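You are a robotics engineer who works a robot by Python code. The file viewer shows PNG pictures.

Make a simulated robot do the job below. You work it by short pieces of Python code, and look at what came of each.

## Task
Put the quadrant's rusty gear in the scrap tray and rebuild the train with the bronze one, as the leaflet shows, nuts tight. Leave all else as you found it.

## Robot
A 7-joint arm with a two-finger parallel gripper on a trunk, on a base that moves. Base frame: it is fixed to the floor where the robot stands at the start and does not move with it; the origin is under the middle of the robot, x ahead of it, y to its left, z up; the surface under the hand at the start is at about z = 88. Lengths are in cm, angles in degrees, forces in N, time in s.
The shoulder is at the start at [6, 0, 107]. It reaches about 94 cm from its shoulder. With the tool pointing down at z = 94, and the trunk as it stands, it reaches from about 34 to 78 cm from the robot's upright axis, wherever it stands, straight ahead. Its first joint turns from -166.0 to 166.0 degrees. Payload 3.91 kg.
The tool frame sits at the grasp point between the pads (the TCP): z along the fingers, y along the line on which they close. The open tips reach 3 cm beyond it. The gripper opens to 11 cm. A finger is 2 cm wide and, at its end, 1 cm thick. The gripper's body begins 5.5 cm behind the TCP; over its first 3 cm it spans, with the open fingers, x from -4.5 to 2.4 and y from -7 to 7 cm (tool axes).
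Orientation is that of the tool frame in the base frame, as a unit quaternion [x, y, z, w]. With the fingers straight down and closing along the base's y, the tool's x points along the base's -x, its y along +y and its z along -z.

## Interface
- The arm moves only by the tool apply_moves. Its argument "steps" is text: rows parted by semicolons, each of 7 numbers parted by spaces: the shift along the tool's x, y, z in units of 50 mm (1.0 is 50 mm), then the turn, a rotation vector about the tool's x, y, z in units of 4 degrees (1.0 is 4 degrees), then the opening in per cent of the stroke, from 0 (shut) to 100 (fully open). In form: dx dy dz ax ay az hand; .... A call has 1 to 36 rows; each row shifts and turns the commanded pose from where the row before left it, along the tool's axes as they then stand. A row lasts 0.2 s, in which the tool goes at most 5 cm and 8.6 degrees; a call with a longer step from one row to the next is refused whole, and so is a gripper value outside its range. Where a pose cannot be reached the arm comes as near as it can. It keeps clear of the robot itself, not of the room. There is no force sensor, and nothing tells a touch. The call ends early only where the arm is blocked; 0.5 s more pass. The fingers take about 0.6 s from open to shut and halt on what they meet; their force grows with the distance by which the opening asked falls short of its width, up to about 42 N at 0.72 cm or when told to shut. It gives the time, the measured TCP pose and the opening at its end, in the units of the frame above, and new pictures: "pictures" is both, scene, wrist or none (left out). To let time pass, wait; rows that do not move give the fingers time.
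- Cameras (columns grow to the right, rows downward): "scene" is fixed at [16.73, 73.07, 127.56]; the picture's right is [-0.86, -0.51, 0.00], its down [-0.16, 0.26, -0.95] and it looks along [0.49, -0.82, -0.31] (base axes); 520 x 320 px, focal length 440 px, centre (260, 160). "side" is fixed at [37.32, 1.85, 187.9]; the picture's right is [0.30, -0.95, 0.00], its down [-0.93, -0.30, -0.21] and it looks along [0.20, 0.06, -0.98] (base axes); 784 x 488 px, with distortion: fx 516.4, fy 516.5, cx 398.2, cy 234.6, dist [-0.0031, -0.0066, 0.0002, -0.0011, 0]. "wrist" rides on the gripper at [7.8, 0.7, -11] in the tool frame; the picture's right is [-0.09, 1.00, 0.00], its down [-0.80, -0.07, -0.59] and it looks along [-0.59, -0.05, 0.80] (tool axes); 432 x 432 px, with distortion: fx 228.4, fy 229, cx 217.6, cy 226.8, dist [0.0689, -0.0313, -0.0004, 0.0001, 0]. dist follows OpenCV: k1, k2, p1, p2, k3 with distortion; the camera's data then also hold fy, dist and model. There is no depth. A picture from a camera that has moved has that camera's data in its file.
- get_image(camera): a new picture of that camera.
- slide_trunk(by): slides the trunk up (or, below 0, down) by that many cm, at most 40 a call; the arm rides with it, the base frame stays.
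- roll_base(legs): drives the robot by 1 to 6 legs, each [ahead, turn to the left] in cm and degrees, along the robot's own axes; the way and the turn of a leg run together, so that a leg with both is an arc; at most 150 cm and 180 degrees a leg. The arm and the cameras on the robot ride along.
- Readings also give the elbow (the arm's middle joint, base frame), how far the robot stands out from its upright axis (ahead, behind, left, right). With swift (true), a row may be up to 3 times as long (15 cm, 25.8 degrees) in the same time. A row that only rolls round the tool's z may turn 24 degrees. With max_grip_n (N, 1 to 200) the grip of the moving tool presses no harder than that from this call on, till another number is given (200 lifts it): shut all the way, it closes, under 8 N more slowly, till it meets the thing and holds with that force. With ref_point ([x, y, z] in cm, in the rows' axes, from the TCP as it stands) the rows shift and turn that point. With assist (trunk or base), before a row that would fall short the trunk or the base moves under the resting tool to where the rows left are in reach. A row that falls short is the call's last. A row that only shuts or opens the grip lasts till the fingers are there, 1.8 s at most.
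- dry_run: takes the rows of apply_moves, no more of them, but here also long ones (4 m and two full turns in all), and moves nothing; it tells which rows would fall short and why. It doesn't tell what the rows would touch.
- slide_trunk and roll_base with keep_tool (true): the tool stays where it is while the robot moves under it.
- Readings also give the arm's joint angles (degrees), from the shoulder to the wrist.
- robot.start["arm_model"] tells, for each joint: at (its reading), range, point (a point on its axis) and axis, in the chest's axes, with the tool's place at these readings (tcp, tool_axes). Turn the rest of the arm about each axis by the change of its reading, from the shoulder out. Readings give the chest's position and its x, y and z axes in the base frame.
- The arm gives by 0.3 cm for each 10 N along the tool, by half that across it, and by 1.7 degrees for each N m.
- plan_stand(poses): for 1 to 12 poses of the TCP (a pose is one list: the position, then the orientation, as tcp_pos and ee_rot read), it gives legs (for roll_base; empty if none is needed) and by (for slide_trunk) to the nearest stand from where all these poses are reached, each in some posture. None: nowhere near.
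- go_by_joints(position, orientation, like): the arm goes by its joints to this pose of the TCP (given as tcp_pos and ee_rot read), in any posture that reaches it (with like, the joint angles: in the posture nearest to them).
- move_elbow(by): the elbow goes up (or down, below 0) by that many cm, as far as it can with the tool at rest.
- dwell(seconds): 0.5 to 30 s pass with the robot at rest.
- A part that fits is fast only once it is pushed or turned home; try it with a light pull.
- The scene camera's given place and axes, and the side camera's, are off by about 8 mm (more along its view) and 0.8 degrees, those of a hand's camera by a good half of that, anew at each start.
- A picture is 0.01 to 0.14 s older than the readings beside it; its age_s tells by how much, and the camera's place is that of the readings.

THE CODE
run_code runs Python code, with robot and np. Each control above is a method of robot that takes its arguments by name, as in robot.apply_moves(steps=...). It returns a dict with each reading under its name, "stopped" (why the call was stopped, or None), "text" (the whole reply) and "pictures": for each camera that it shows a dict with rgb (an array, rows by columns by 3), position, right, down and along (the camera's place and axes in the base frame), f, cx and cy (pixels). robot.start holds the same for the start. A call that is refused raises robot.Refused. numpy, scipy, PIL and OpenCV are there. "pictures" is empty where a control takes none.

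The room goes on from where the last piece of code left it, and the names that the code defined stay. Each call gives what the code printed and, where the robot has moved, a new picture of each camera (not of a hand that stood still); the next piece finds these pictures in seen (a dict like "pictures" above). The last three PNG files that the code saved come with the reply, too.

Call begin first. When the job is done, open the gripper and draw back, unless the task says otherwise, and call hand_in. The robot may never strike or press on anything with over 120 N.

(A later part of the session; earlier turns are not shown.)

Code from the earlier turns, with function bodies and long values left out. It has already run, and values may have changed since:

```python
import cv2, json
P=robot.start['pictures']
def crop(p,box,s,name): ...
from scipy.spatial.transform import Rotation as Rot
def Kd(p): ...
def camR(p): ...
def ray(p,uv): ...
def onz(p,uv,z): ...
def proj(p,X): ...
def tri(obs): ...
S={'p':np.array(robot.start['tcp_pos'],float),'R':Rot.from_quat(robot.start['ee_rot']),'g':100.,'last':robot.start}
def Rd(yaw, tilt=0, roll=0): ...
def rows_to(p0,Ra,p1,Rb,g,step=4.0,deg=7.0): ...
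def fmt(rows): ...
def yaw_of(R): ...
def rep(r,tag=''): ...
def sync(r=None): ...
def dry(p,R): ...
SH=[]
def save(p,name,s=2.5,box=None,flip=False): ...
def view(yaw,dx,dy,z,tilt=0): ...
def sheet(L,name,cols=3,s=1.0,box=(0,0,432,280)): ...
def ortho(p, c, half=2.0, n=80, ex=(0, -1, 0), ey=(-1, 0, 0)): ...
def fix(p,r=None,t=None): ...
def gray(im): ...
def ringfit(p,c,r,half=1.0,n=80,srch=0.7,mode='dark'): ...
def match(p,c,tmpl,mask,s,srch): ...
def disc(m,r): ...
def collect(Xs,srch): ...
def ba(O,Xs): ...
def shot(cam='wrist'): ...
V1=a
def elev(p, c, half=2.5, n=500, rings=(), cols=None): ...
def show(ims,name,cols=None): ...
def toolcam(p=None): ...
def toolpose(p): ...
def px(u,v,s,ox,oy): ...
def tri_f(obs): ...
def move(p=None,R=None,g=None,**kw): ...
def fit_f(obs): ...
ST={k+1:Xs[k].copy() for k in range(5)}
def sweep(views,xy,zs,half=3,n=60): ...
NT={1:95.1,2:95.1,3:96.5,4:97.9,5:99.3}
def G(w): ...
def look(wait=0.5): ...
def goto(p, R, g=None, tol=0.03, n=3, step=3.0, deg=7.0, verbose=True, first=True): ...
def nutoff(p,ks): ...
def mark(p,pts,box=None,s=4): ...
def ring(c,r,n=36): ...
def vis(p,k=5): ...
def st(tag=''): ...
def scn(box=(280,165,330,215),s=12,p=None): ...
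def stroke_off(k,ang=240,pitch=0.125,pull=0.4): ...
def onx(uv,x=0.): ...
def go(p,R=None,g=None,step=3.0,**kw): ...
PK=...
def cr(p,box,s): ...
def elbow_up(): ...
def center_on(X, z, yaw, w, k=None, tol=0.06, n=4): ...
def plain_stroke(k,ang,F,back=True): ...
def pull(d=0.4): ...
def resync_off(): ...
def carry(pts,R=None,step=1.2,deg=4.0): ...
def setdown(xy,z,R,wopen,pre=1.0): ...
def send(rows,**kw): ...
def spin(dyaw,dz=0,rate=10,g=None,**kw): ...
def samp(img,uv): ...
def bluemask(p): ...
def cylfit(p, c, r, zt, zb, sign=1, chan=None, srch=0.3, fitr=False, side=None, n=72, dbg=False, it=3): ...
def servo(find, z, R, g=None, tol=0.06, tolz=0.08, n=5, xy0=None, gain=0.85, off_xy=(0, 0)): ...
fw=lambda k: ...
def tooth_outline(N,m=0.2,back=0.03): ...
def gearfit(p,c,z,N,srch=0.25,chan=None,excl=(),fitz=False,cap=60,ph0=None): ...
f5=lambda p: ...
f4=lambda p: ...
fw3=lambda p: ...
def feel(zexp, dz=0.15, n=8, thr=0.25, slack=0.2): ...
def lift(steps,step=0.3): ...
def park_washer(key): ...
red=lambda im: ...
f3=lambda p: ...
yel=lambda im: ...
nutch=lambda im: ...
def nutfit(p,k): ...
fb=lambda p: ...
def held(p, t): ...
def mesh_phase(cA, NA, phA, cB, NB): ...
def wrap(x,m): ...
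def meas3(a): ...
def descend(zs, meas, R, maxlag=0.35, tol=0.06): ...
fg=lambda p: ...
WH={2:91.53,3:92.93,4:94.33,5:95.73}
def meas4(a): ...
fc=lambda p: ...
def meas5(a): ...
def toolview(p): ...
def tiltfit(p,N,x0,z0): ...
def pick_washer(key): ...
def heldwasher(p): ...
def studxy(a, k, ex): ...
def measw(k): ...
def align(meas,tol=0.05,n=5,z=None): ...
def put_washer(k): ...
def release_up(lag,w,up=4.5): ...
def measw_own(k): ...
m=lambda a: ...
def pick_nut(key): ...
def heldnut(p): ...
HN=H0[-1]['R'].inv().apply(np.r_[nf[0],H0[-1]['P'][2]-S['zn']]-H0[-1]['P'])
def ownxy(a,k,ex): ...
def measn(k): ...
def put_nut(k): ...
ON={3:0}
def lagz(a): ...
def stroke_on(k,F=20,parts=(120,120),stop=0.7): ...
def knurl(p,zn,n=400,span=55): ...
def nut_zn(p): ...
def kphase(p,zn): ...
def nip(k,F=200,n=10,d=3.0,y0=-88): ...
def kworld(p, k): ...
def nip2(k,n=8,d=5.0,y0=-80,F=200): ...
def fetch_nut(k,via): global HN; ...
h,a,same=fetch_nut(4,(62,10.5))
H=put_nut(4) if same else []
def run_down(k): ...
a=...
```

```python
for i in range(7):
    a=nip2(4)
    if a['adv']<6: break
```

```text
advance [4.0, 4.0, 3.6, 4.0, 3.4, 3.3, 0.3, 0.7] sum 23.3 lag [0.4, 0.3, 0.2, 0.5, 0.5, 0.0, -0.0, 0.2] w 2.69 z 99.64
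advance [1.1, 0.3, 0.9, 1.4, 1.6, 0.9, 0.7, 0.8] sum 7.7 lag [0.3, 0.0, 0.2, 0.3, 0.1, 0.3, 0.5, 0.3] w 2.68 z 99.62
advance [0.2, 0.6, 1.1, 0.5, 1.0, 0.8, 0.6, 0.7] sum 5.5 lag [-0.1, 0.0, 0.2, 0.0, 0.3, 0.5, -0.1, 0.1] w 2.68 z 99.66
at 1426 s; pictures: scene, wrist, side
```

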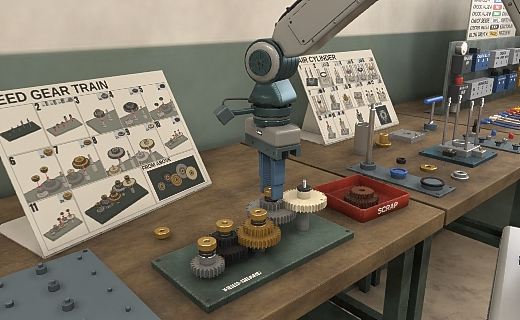

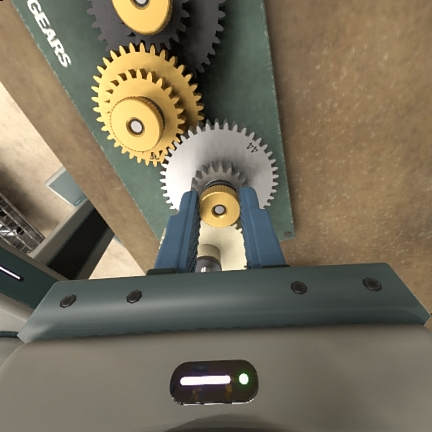

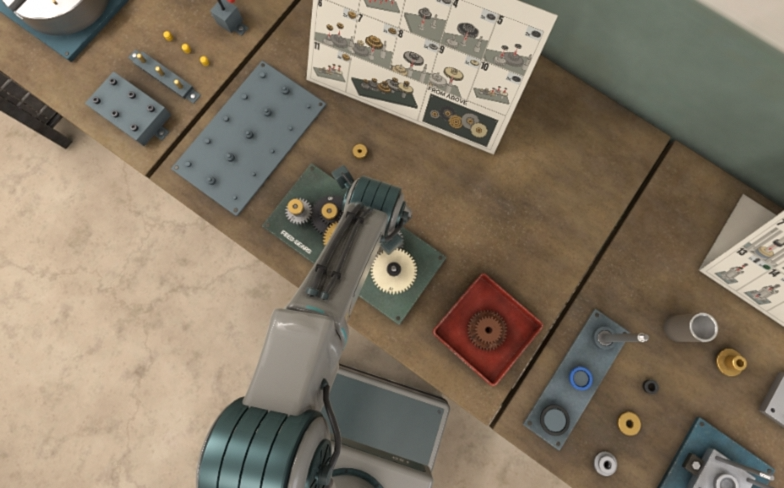

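```python
move(g=G(4.0),quiet=True);move(S['p']+[0,0,5],quiet=True,step=1.5);resync_off()
go([62,14,104],Rd(-50));go([*PK['n5'],102],Rd(-18));elbow_up()
h,a,same=fetch_nut(5,(59,3))
H=put_nut(5) if same else []
show([cr(x,(180,160,260,240),5) for x in [h,a]+H[-3:]]+[scn((280,155,330,205),8)],'a.png',3)
```

```text
e [-0.2  -0.1  -0.18] er [-0.37  0.49  0.62]
  e [-0.07 -0.    0.01] er [-0.07 -0.17  0.  ]
  e [-0.04 -0.05  0.02] er [-0.24  0.35  0.43]
[-0.28601575 -0.04624854 -0.23451029]
grip P [70.9  19.47 91.24] P-cmd [0.14 0.06 0.24] rerr [ 0.19 -0.3  -0.43] yaw -18.4 w 2.71 j7 34.0
0.7 P [70.84 19.38 92.02] P-cmd [ 0.08 -0.02  0.32] rerr [ 0.11 -0.29 -0.46] yaw -18.5 w 2.71 j7 34.0
2.0 P [70.91 19.28 93.98] P-cmd [ 0.15 -0.13  0.28] rerr [ 0.29 -0.32 -0.5 ] yaw -18.5 w 2.71 j7 34.0
zn 1.6852871871997621
[ 0.01696878 -0.04373663  1.68498424] 1.3869870438699126
at [ 48.93   5.2  103.41] e [ 0.11 -0.07  0.07] er [-0.29  0.36 -0.16] off [ 0.06 -0.22  0.13] it 1 w 2.71 j7 23.6
shift in grip 0 0 0.9159515
err [0.03 0.05] z 103.41 w 2.71
err [0.08 0.08] z 102.85 w 2.71
err [ 0.03 -0.01] z 102.91 w 2.71
err [-0.05 -0.08] z 102.42 w 2.71
   z 102.16 lag 0.26 w 2.71
err [ 0.04 -0.06] z 102.08 w 2.71
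   z 101.81 lag 0.27 w 2.71
  feel [102.09, 101.95, 101.92, 101.7, 101.51, 101.52] lag 0.31
at 1462 s; pictures: scene, wrist, side, a.png
```

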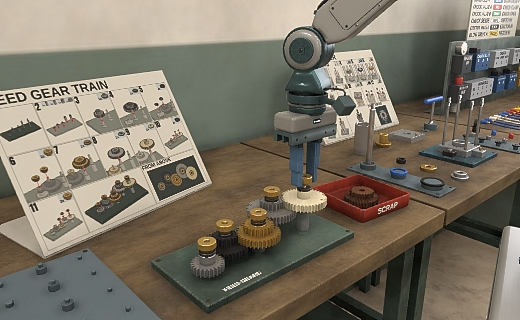

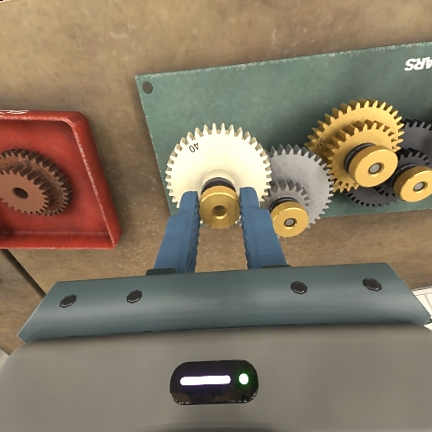

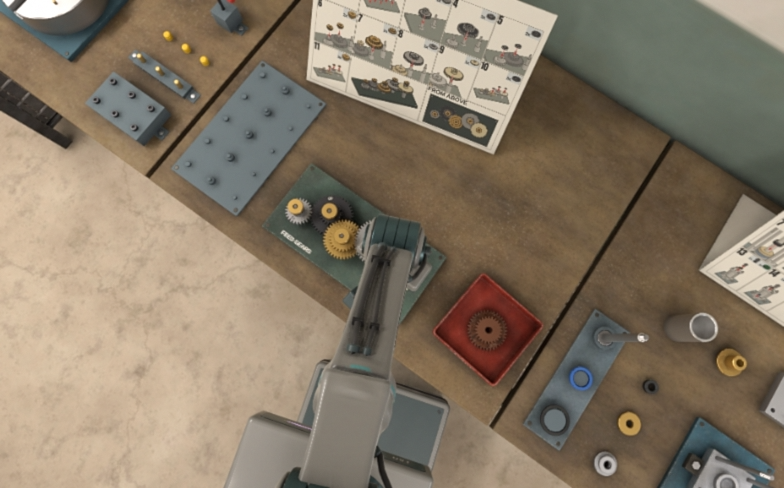

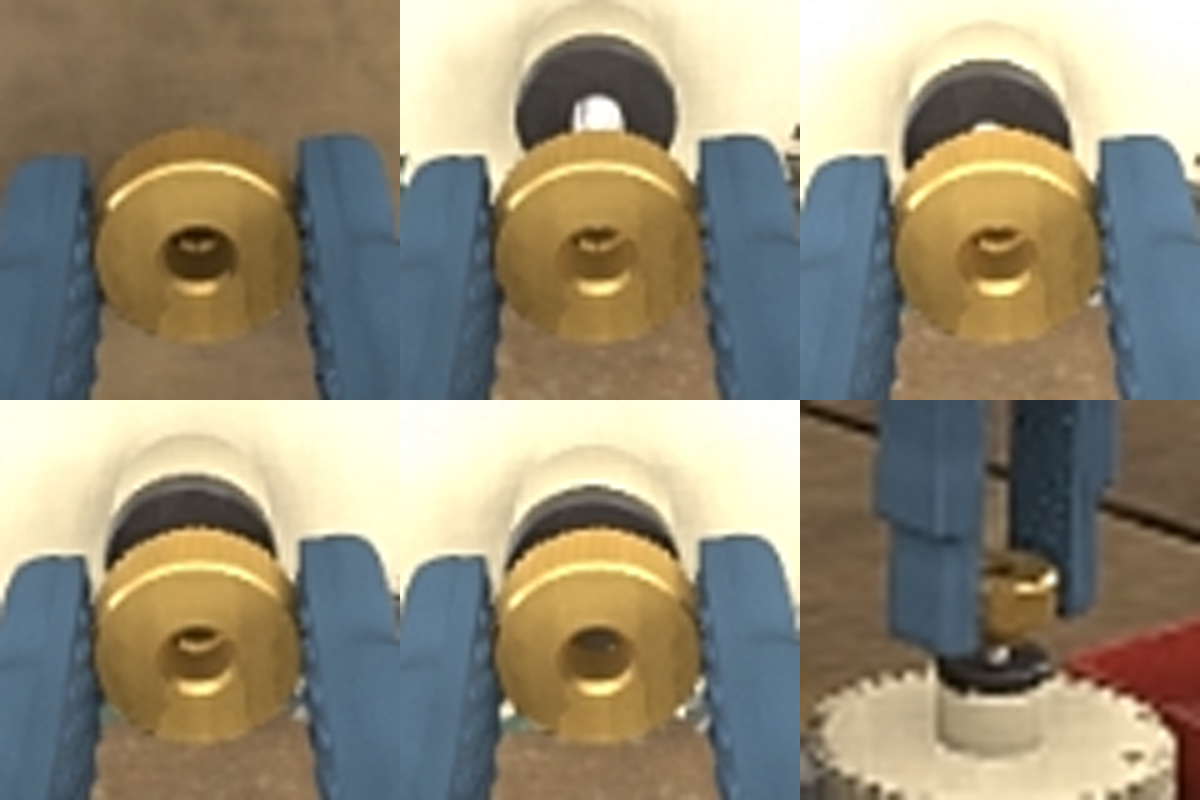

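```python
a=run_down(5)
move(g=G(4.0),quiet=True)
for i in range(10):
    a=nip2(5)
    if a['adv']<6: break
show([cr(a,(170,150,270,250),6),scn((280,155,330,205),12)],'a.png',2)
```

```text
turned P [ 49.15   5.14 101.47] P-cmd [0.11 0.1  0.13] rerr [ 0.23 -0.46 -0.54] yaw -113.1 w 2.71 j7 112.8
  pull: z 101.47 -> 101.78
free True
Traceback (most recent call last):
  File "code101", line 2, in <module>
    a=run_down(5)
  File "code98", line 4, in run_down
    move(S['p']+[0,0,0.25],quiet=True);free=pull(0.4);print('free',free);assert not free
                                                                                ^^^^^^^^
AssertionError
at 1467 s; pictures: scene, wrist, side
```

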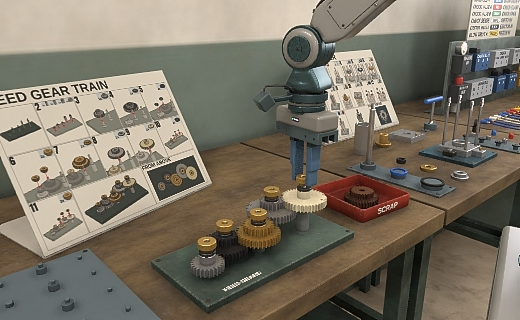

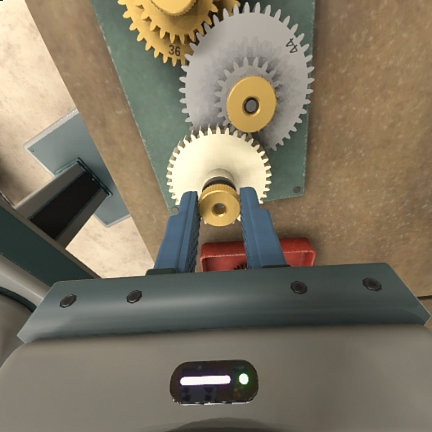

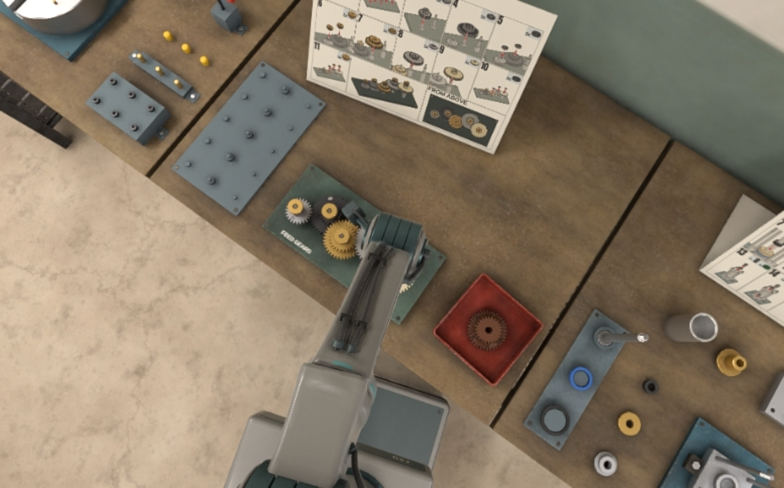

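```python
WL=[fix(p) for p in SH if p['cam']=='wrist'][-3:]
for p in WL:
    p['P'],p['R']=toolpose(p);print(np.round(p['P'],2),p['tp'],np.round(gearfit(p,ST[4],WH[4],44,srch=0.1,fitz=True,excl=[(*ST[5][:2],WH[5],4.3)])[0],2))
print(S['p'],S['off'])
show([cr(p,(180,160,260,240),6) for p in WL],'f.png',3)
```

```text
[ 49.15   5.14 101.47] [ 48.9    5.19 101.58] [53.41  9.35  0.22 94.19]
[ 49.15   5.13 101.47] [ 48.91   5.19 101.58] [53.41  9.35  0.22 94.19]
[ 49.1    5.06 101.78] [ 49.03   5.12 101.69] [53.36  9.3   0.23 94.25]
[ 49.04161256   5.03768796 101.98758322] [ 0.0582785  -0.21941085  0.12615431]
at 1467 s; pictures: f.png
```

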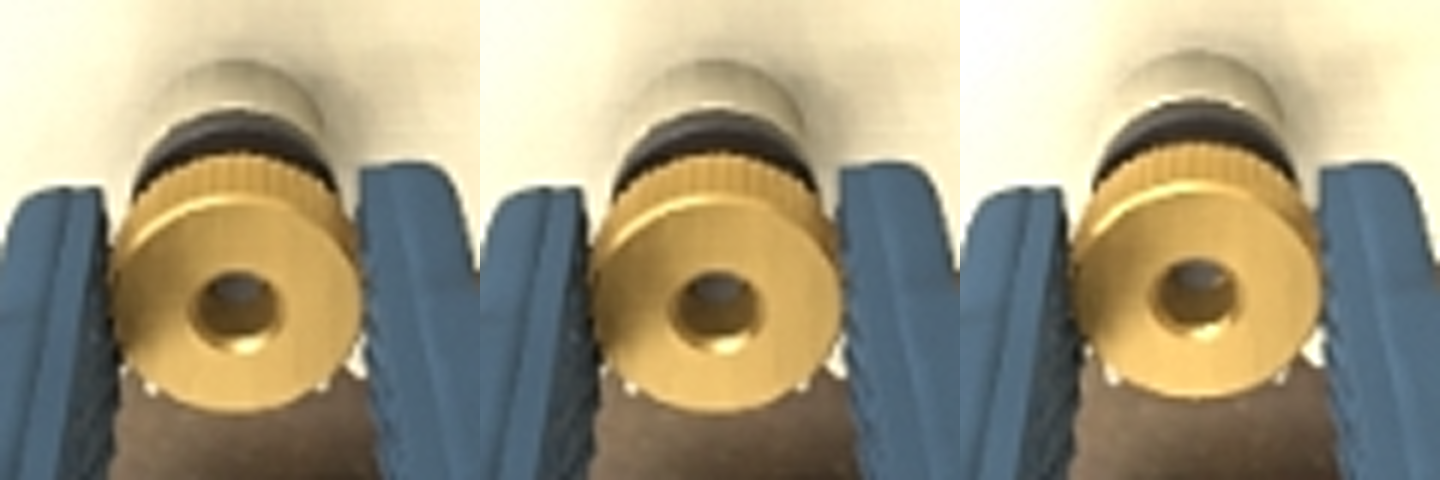

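```python
move(g=G(4.0),quiet=True);a=look();move(S['p']+[0,0,101.45-a['P'][2]],quiet=True);a=st()
for i in range(5): a=stroke_on(5,25,(120,120),stop=0.6)
a=stroke_on(5,200,(60,),stop=0.6)
move(g=G(4.0),quiet=True)
for i in range(10):
    a=nip2(5)
    if a['adv']<6: break
show([cr(a,(170,150,270,250),6),scn((280,155,330,205),12)],'a.png',2)
```

```text
P [ 49.     5.1  101.28] P-cmd [-0.04  0.07 -0.07] rerr [ 0.21 -0.48 -0.58] yaw -113.1 w 4.01 j7 112.6
on 335 lag0 -0.49 [-0.68, -0.25] z 101.31 xy [49.08  5.11] w 2.7
on 575 lag0 -0.44 [-0.97, -0.53] z 101.25 xy [49.14  5.18] w 2.7
on 815 lag0 -0.29 [-0.68, -0.44] z 101.07 xy [49.12  5.03] w 2.71
on 1055 lag0 -0.32 [-0.82, -0.63] z 101.08 xy [49.03  5.21] w 2.7
on 1295 lag0 -0.40 [-0.84, -0.61] z 100.96 xy [49.    5.14] w 2.66
on 1355 lag0 -0.18 [-0.6] z 100.92 xy [49.16  5.33] w 2.67
advance [4.8, 5.1, 4.8, 5.1, 5.3, 4.7, 4.7, 4.6] sum 39.1 lag [-0.2, -0.6, -0.5, -0.4, -0.2, -0.5, -0.2, -0.4] w 2.67 z 100.84
advance [4.6, 5.5, 5.0, 5.2, 4.7, 4.8, 4.4, 5.0] sum 39.2 lag [-0.2, -0.5, -0.1, -0.4, 0.0, -0.4, 0.1, -0.4] w 2.66 z 100.86
advance [5.0, 4.6, 5.6, 5.2, 4.8, 4.8, 4.4, 4.6] sum 39.0 lag [-0.5, 0.2, -0.3, -0.2, 0.2, 0.2, -0.0, 0.1] w 2.69 z 101.00
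advance [4.4, 4.8, 4.7, 1.9, 1.2, 1.1, 3.0, 0.9] sum 22.0 lag [-0.1, 0.2, -0.1, 0.2, 0.3, 0.2, 0.5, 0.2] w 2.7 z 100.98
advance [0.8, 1.0, 0.6, 0.7, 1.3, 1.0, 0.7, 0.6] sum 6.7 lag [-0.1, -0.2, 0.1, 0.2, 0.1, 0.4, -0.2, 0.0] w 2.68 z 100.94
advance [1.3, 0.3, 0.7, 0.4, 1.0, 0.5, 0.5, 1.0] sum 5.7 lag [0.1, -0.1, -0.2, 0.2, -0.1, 0.0, 0.3, 0.1] w 2.64 z 101.02
at 1600 s; pictures: scene, wrist, side, a.png
```

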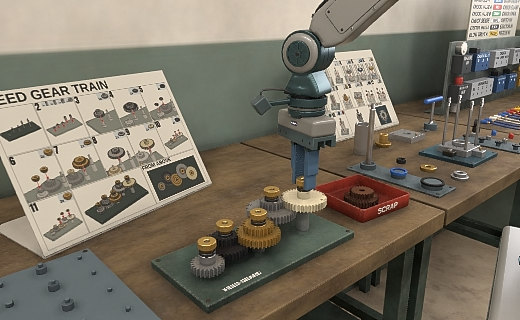

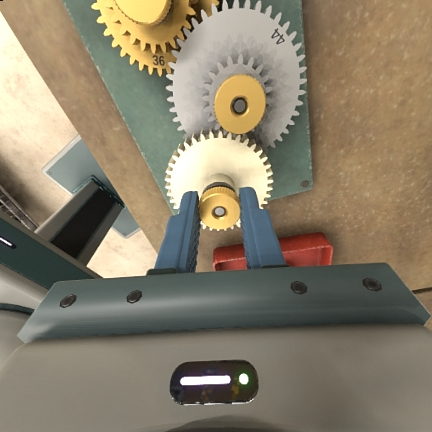

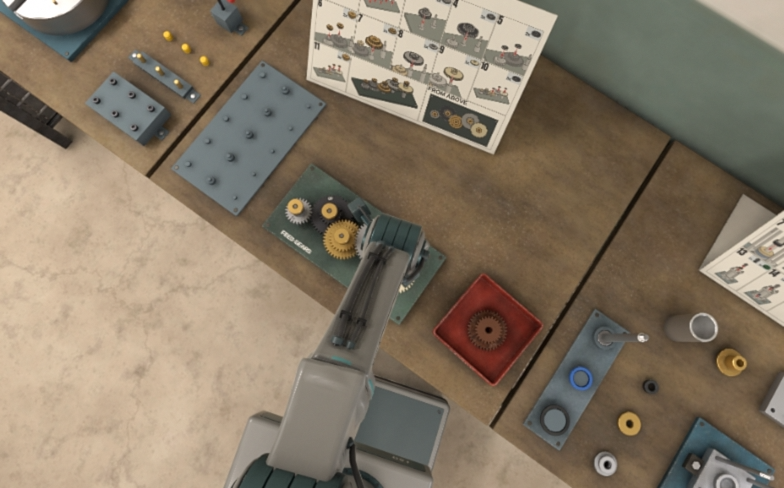

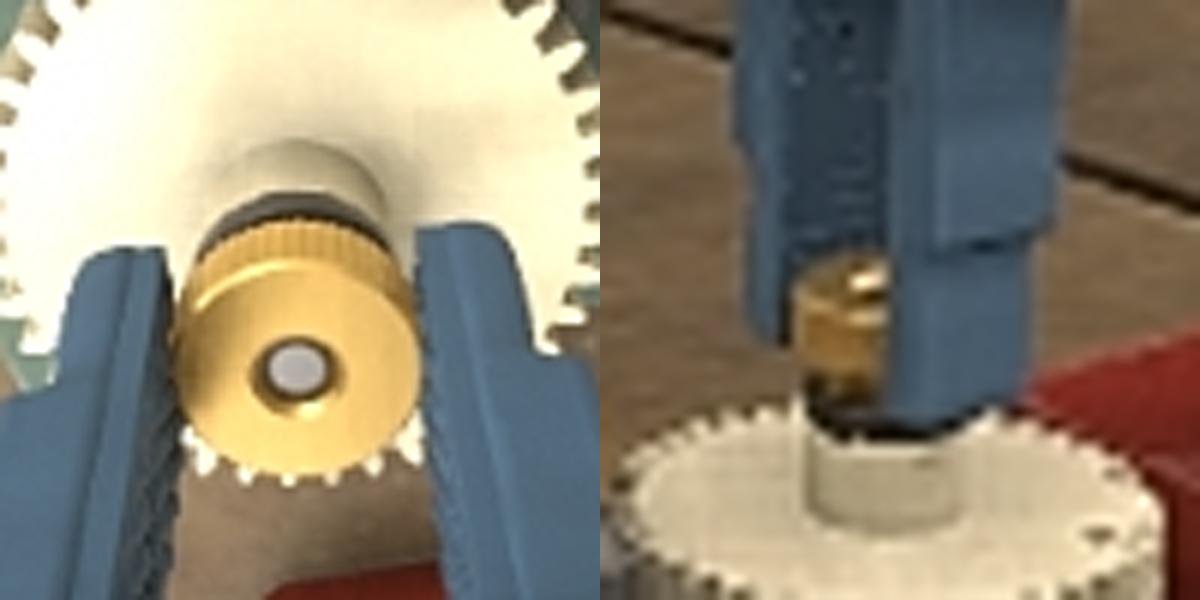

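```python
move(g=G(4.2),quiet=True,max_grip_n=200);move(S['p']+[0,0,7],quiet=True,step=1.5);resync_off()
go([52,12,112],Rd(-18),100);elbow_up();TOP=goto([54.4,15.5,112.8],Rd(-18),tol=0.15,n=1)
go([50,14,112],Rd(-18,10));go([44,14,108],Rd(-18,45));E1=goto([43.95,14.15,103.3],Rd(-18,45),tol=0.15,n=1,step=2)
ims=[]
for p in(fix(V1),E1):
    for k in(3,4,5):
        x,y,_=ST[k];z=NT[k];ims.append(elev(p,(x,y,z-2.2),3.2,500,[(x,y,z,1.42),(x,y,z-1.0,1.42),(x,y,z-1.6,1.3),(x,y,z-2.1,1.3)]))
show(ims,'g.png',3);save(E1,'h.png',4,(40,40,400,260),True)
go([44,14,110],Rd(-18,45));go([50,10,114],Rd(-18,0))
save(TOP,'i.png',4,(50,20,370,220),True)
```

```text
at [ 54.56  15.57 112.75] e [-0.16 -0.07  0.05] er [-0.1  -0.05  0.05] off [-0.08  0.05 -0.14] it 1 w 10.98 j7 34.4
at [ 43.95  14.2  103.28] e [ 0.   -0.05  0.02] er [-0.04 -0.09  0.12] off [-0.26 -0.15 -0.03] it 1 w 10.98 j7 126.7
at 1617 s; pictures: scene, wrist, side, g.png, h.png, i.png
```

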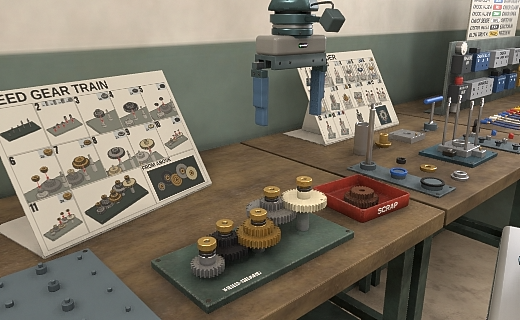

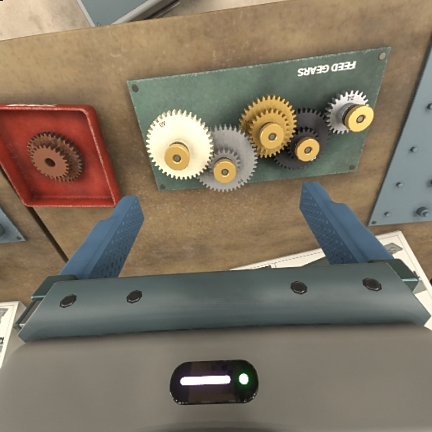

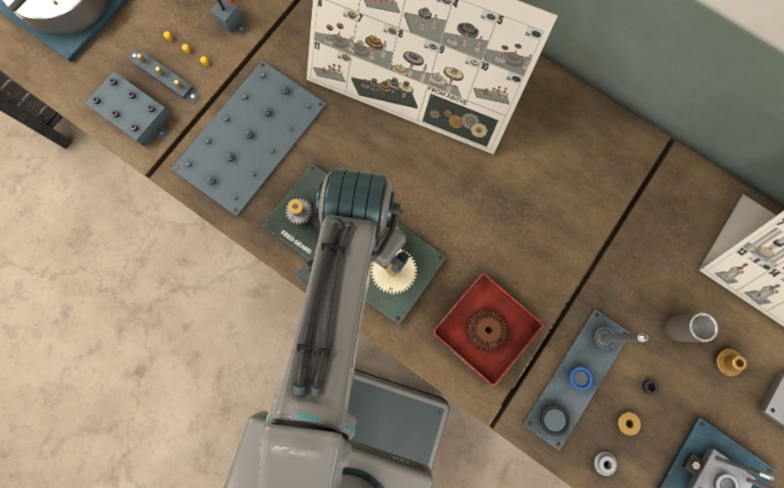

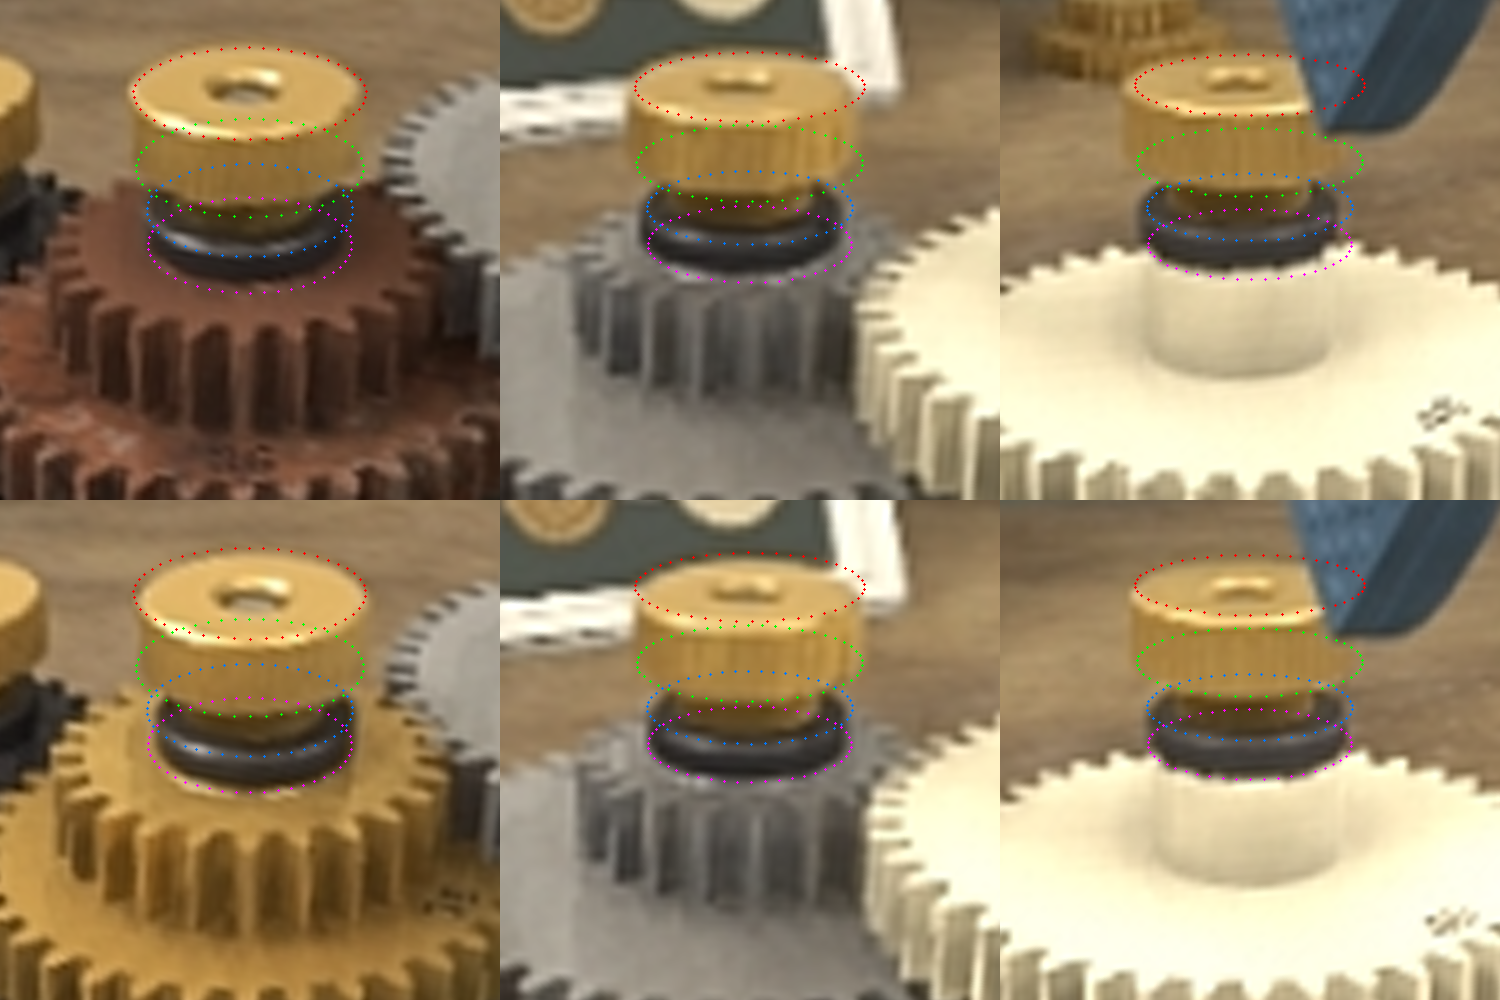

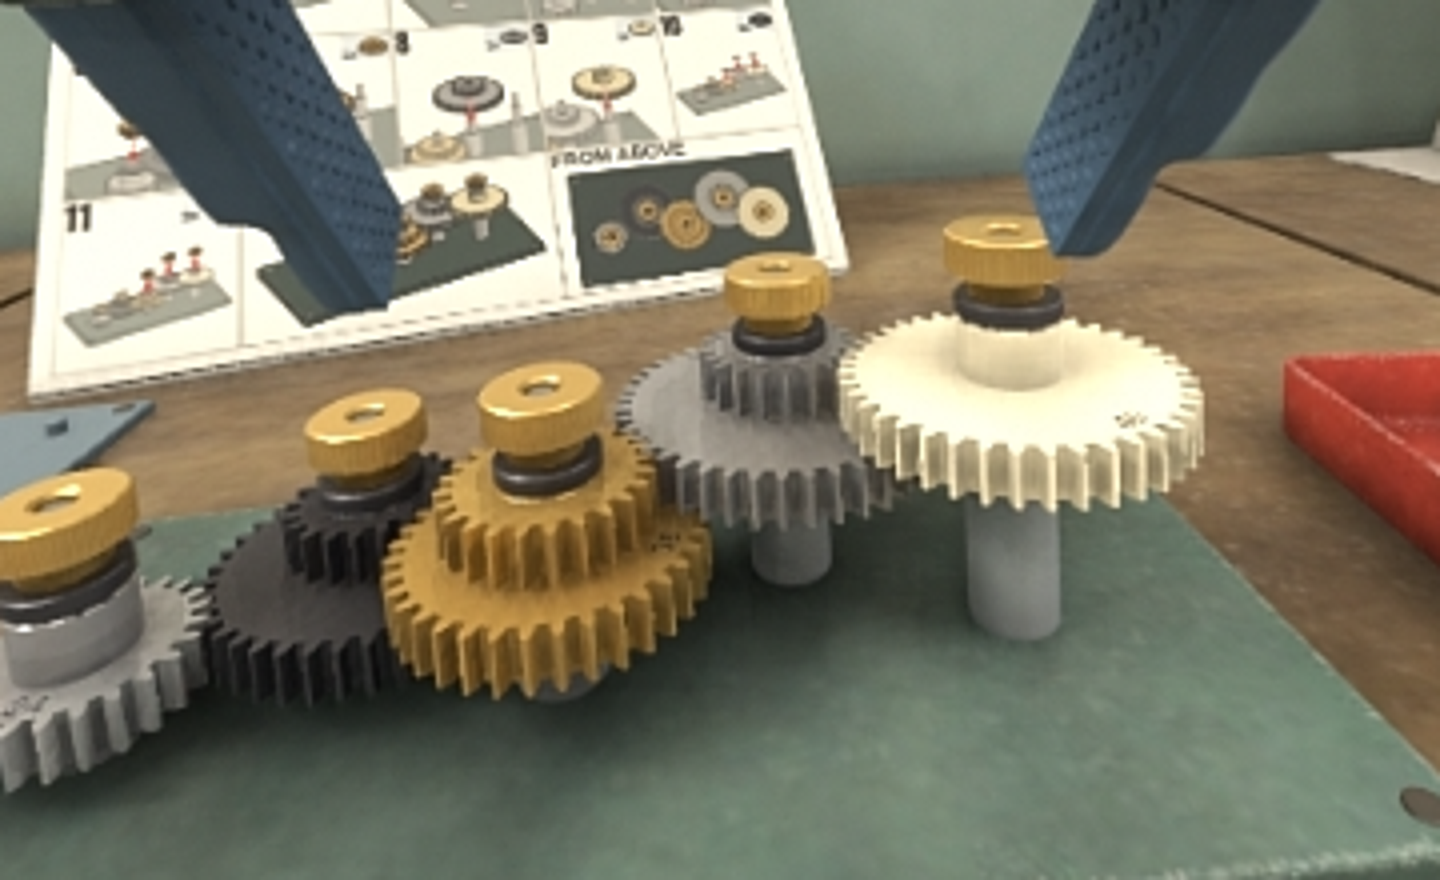

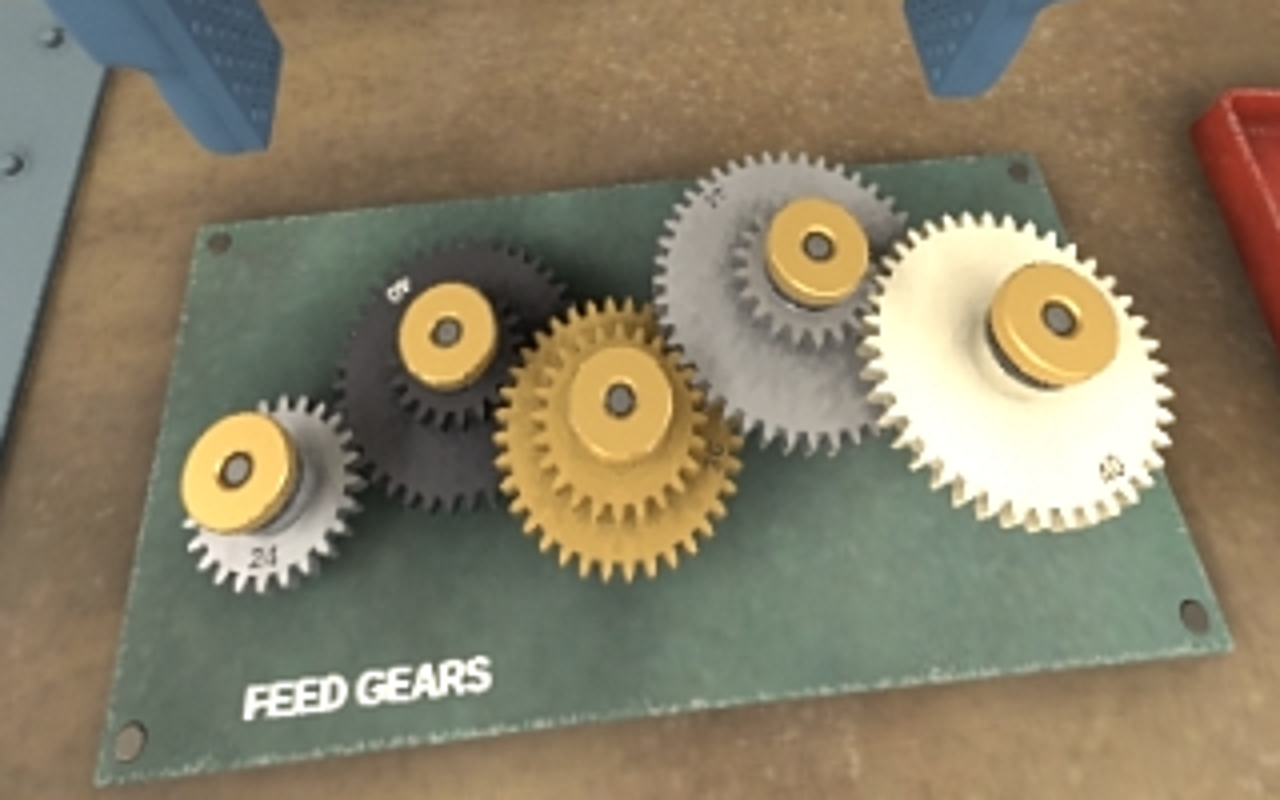

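```python
r = go([43,-15,116],Rd(0),100)
from PIL import Image
s = robot.get_image(camera='side')
im = s['pictures']['side']['rgb'] if 'pictures' in s else s['rgb']
Image.fromarray(im).save('side_end.png')
try:
    a = P['side']['rgb']
    Image.fromarray(np.vstack([a, im])).save('side_cmp.png')
except Exception as e:
    print('cmp', e)
print(s.get('text','')[:800])
```

```text
taken
at 1620 s; pictures: scene, wrist, side, side_end.png, side_cmp.png
```

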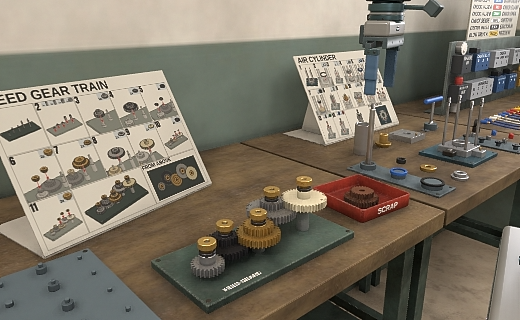

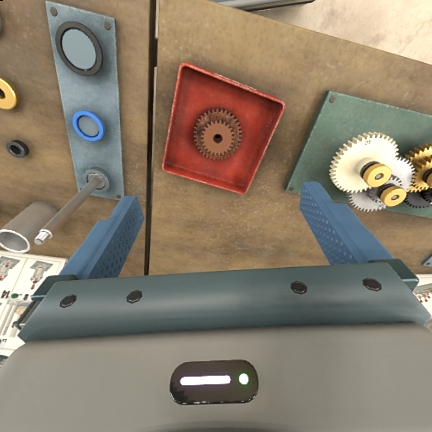

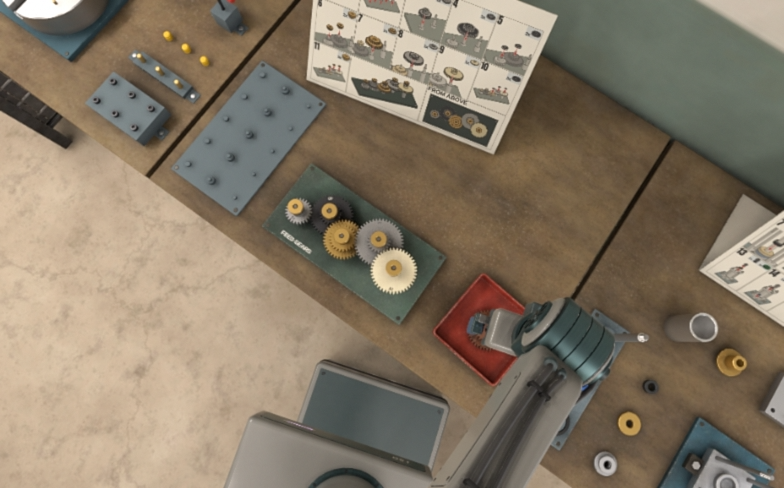

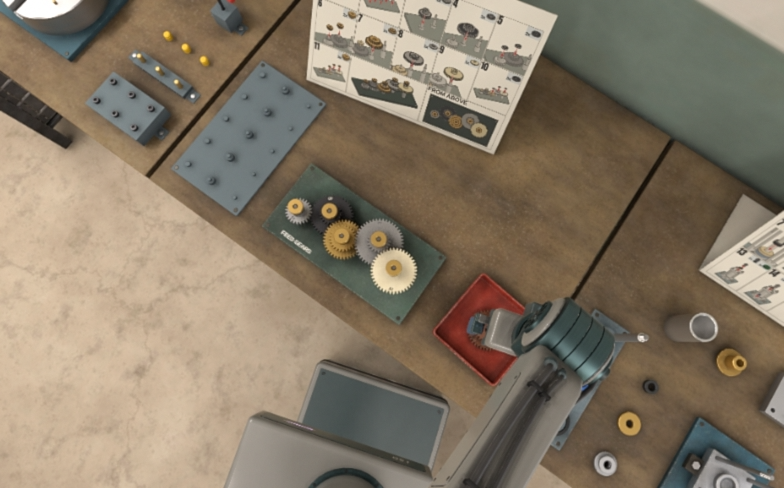

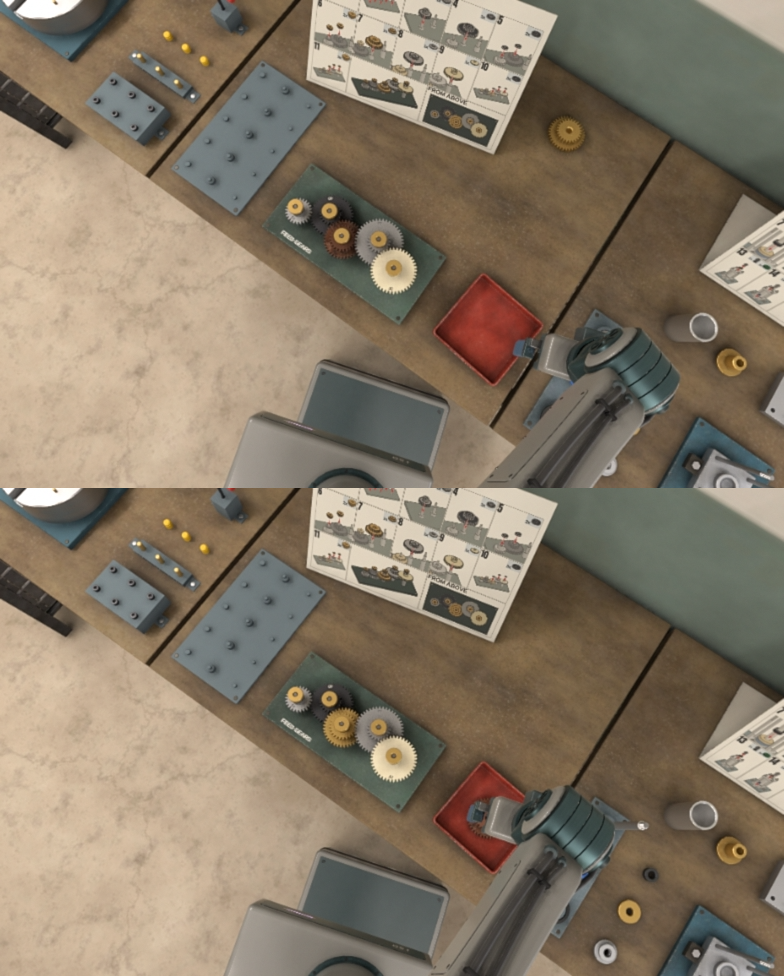

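Request:
hand_in()

```text
Handed in.
```

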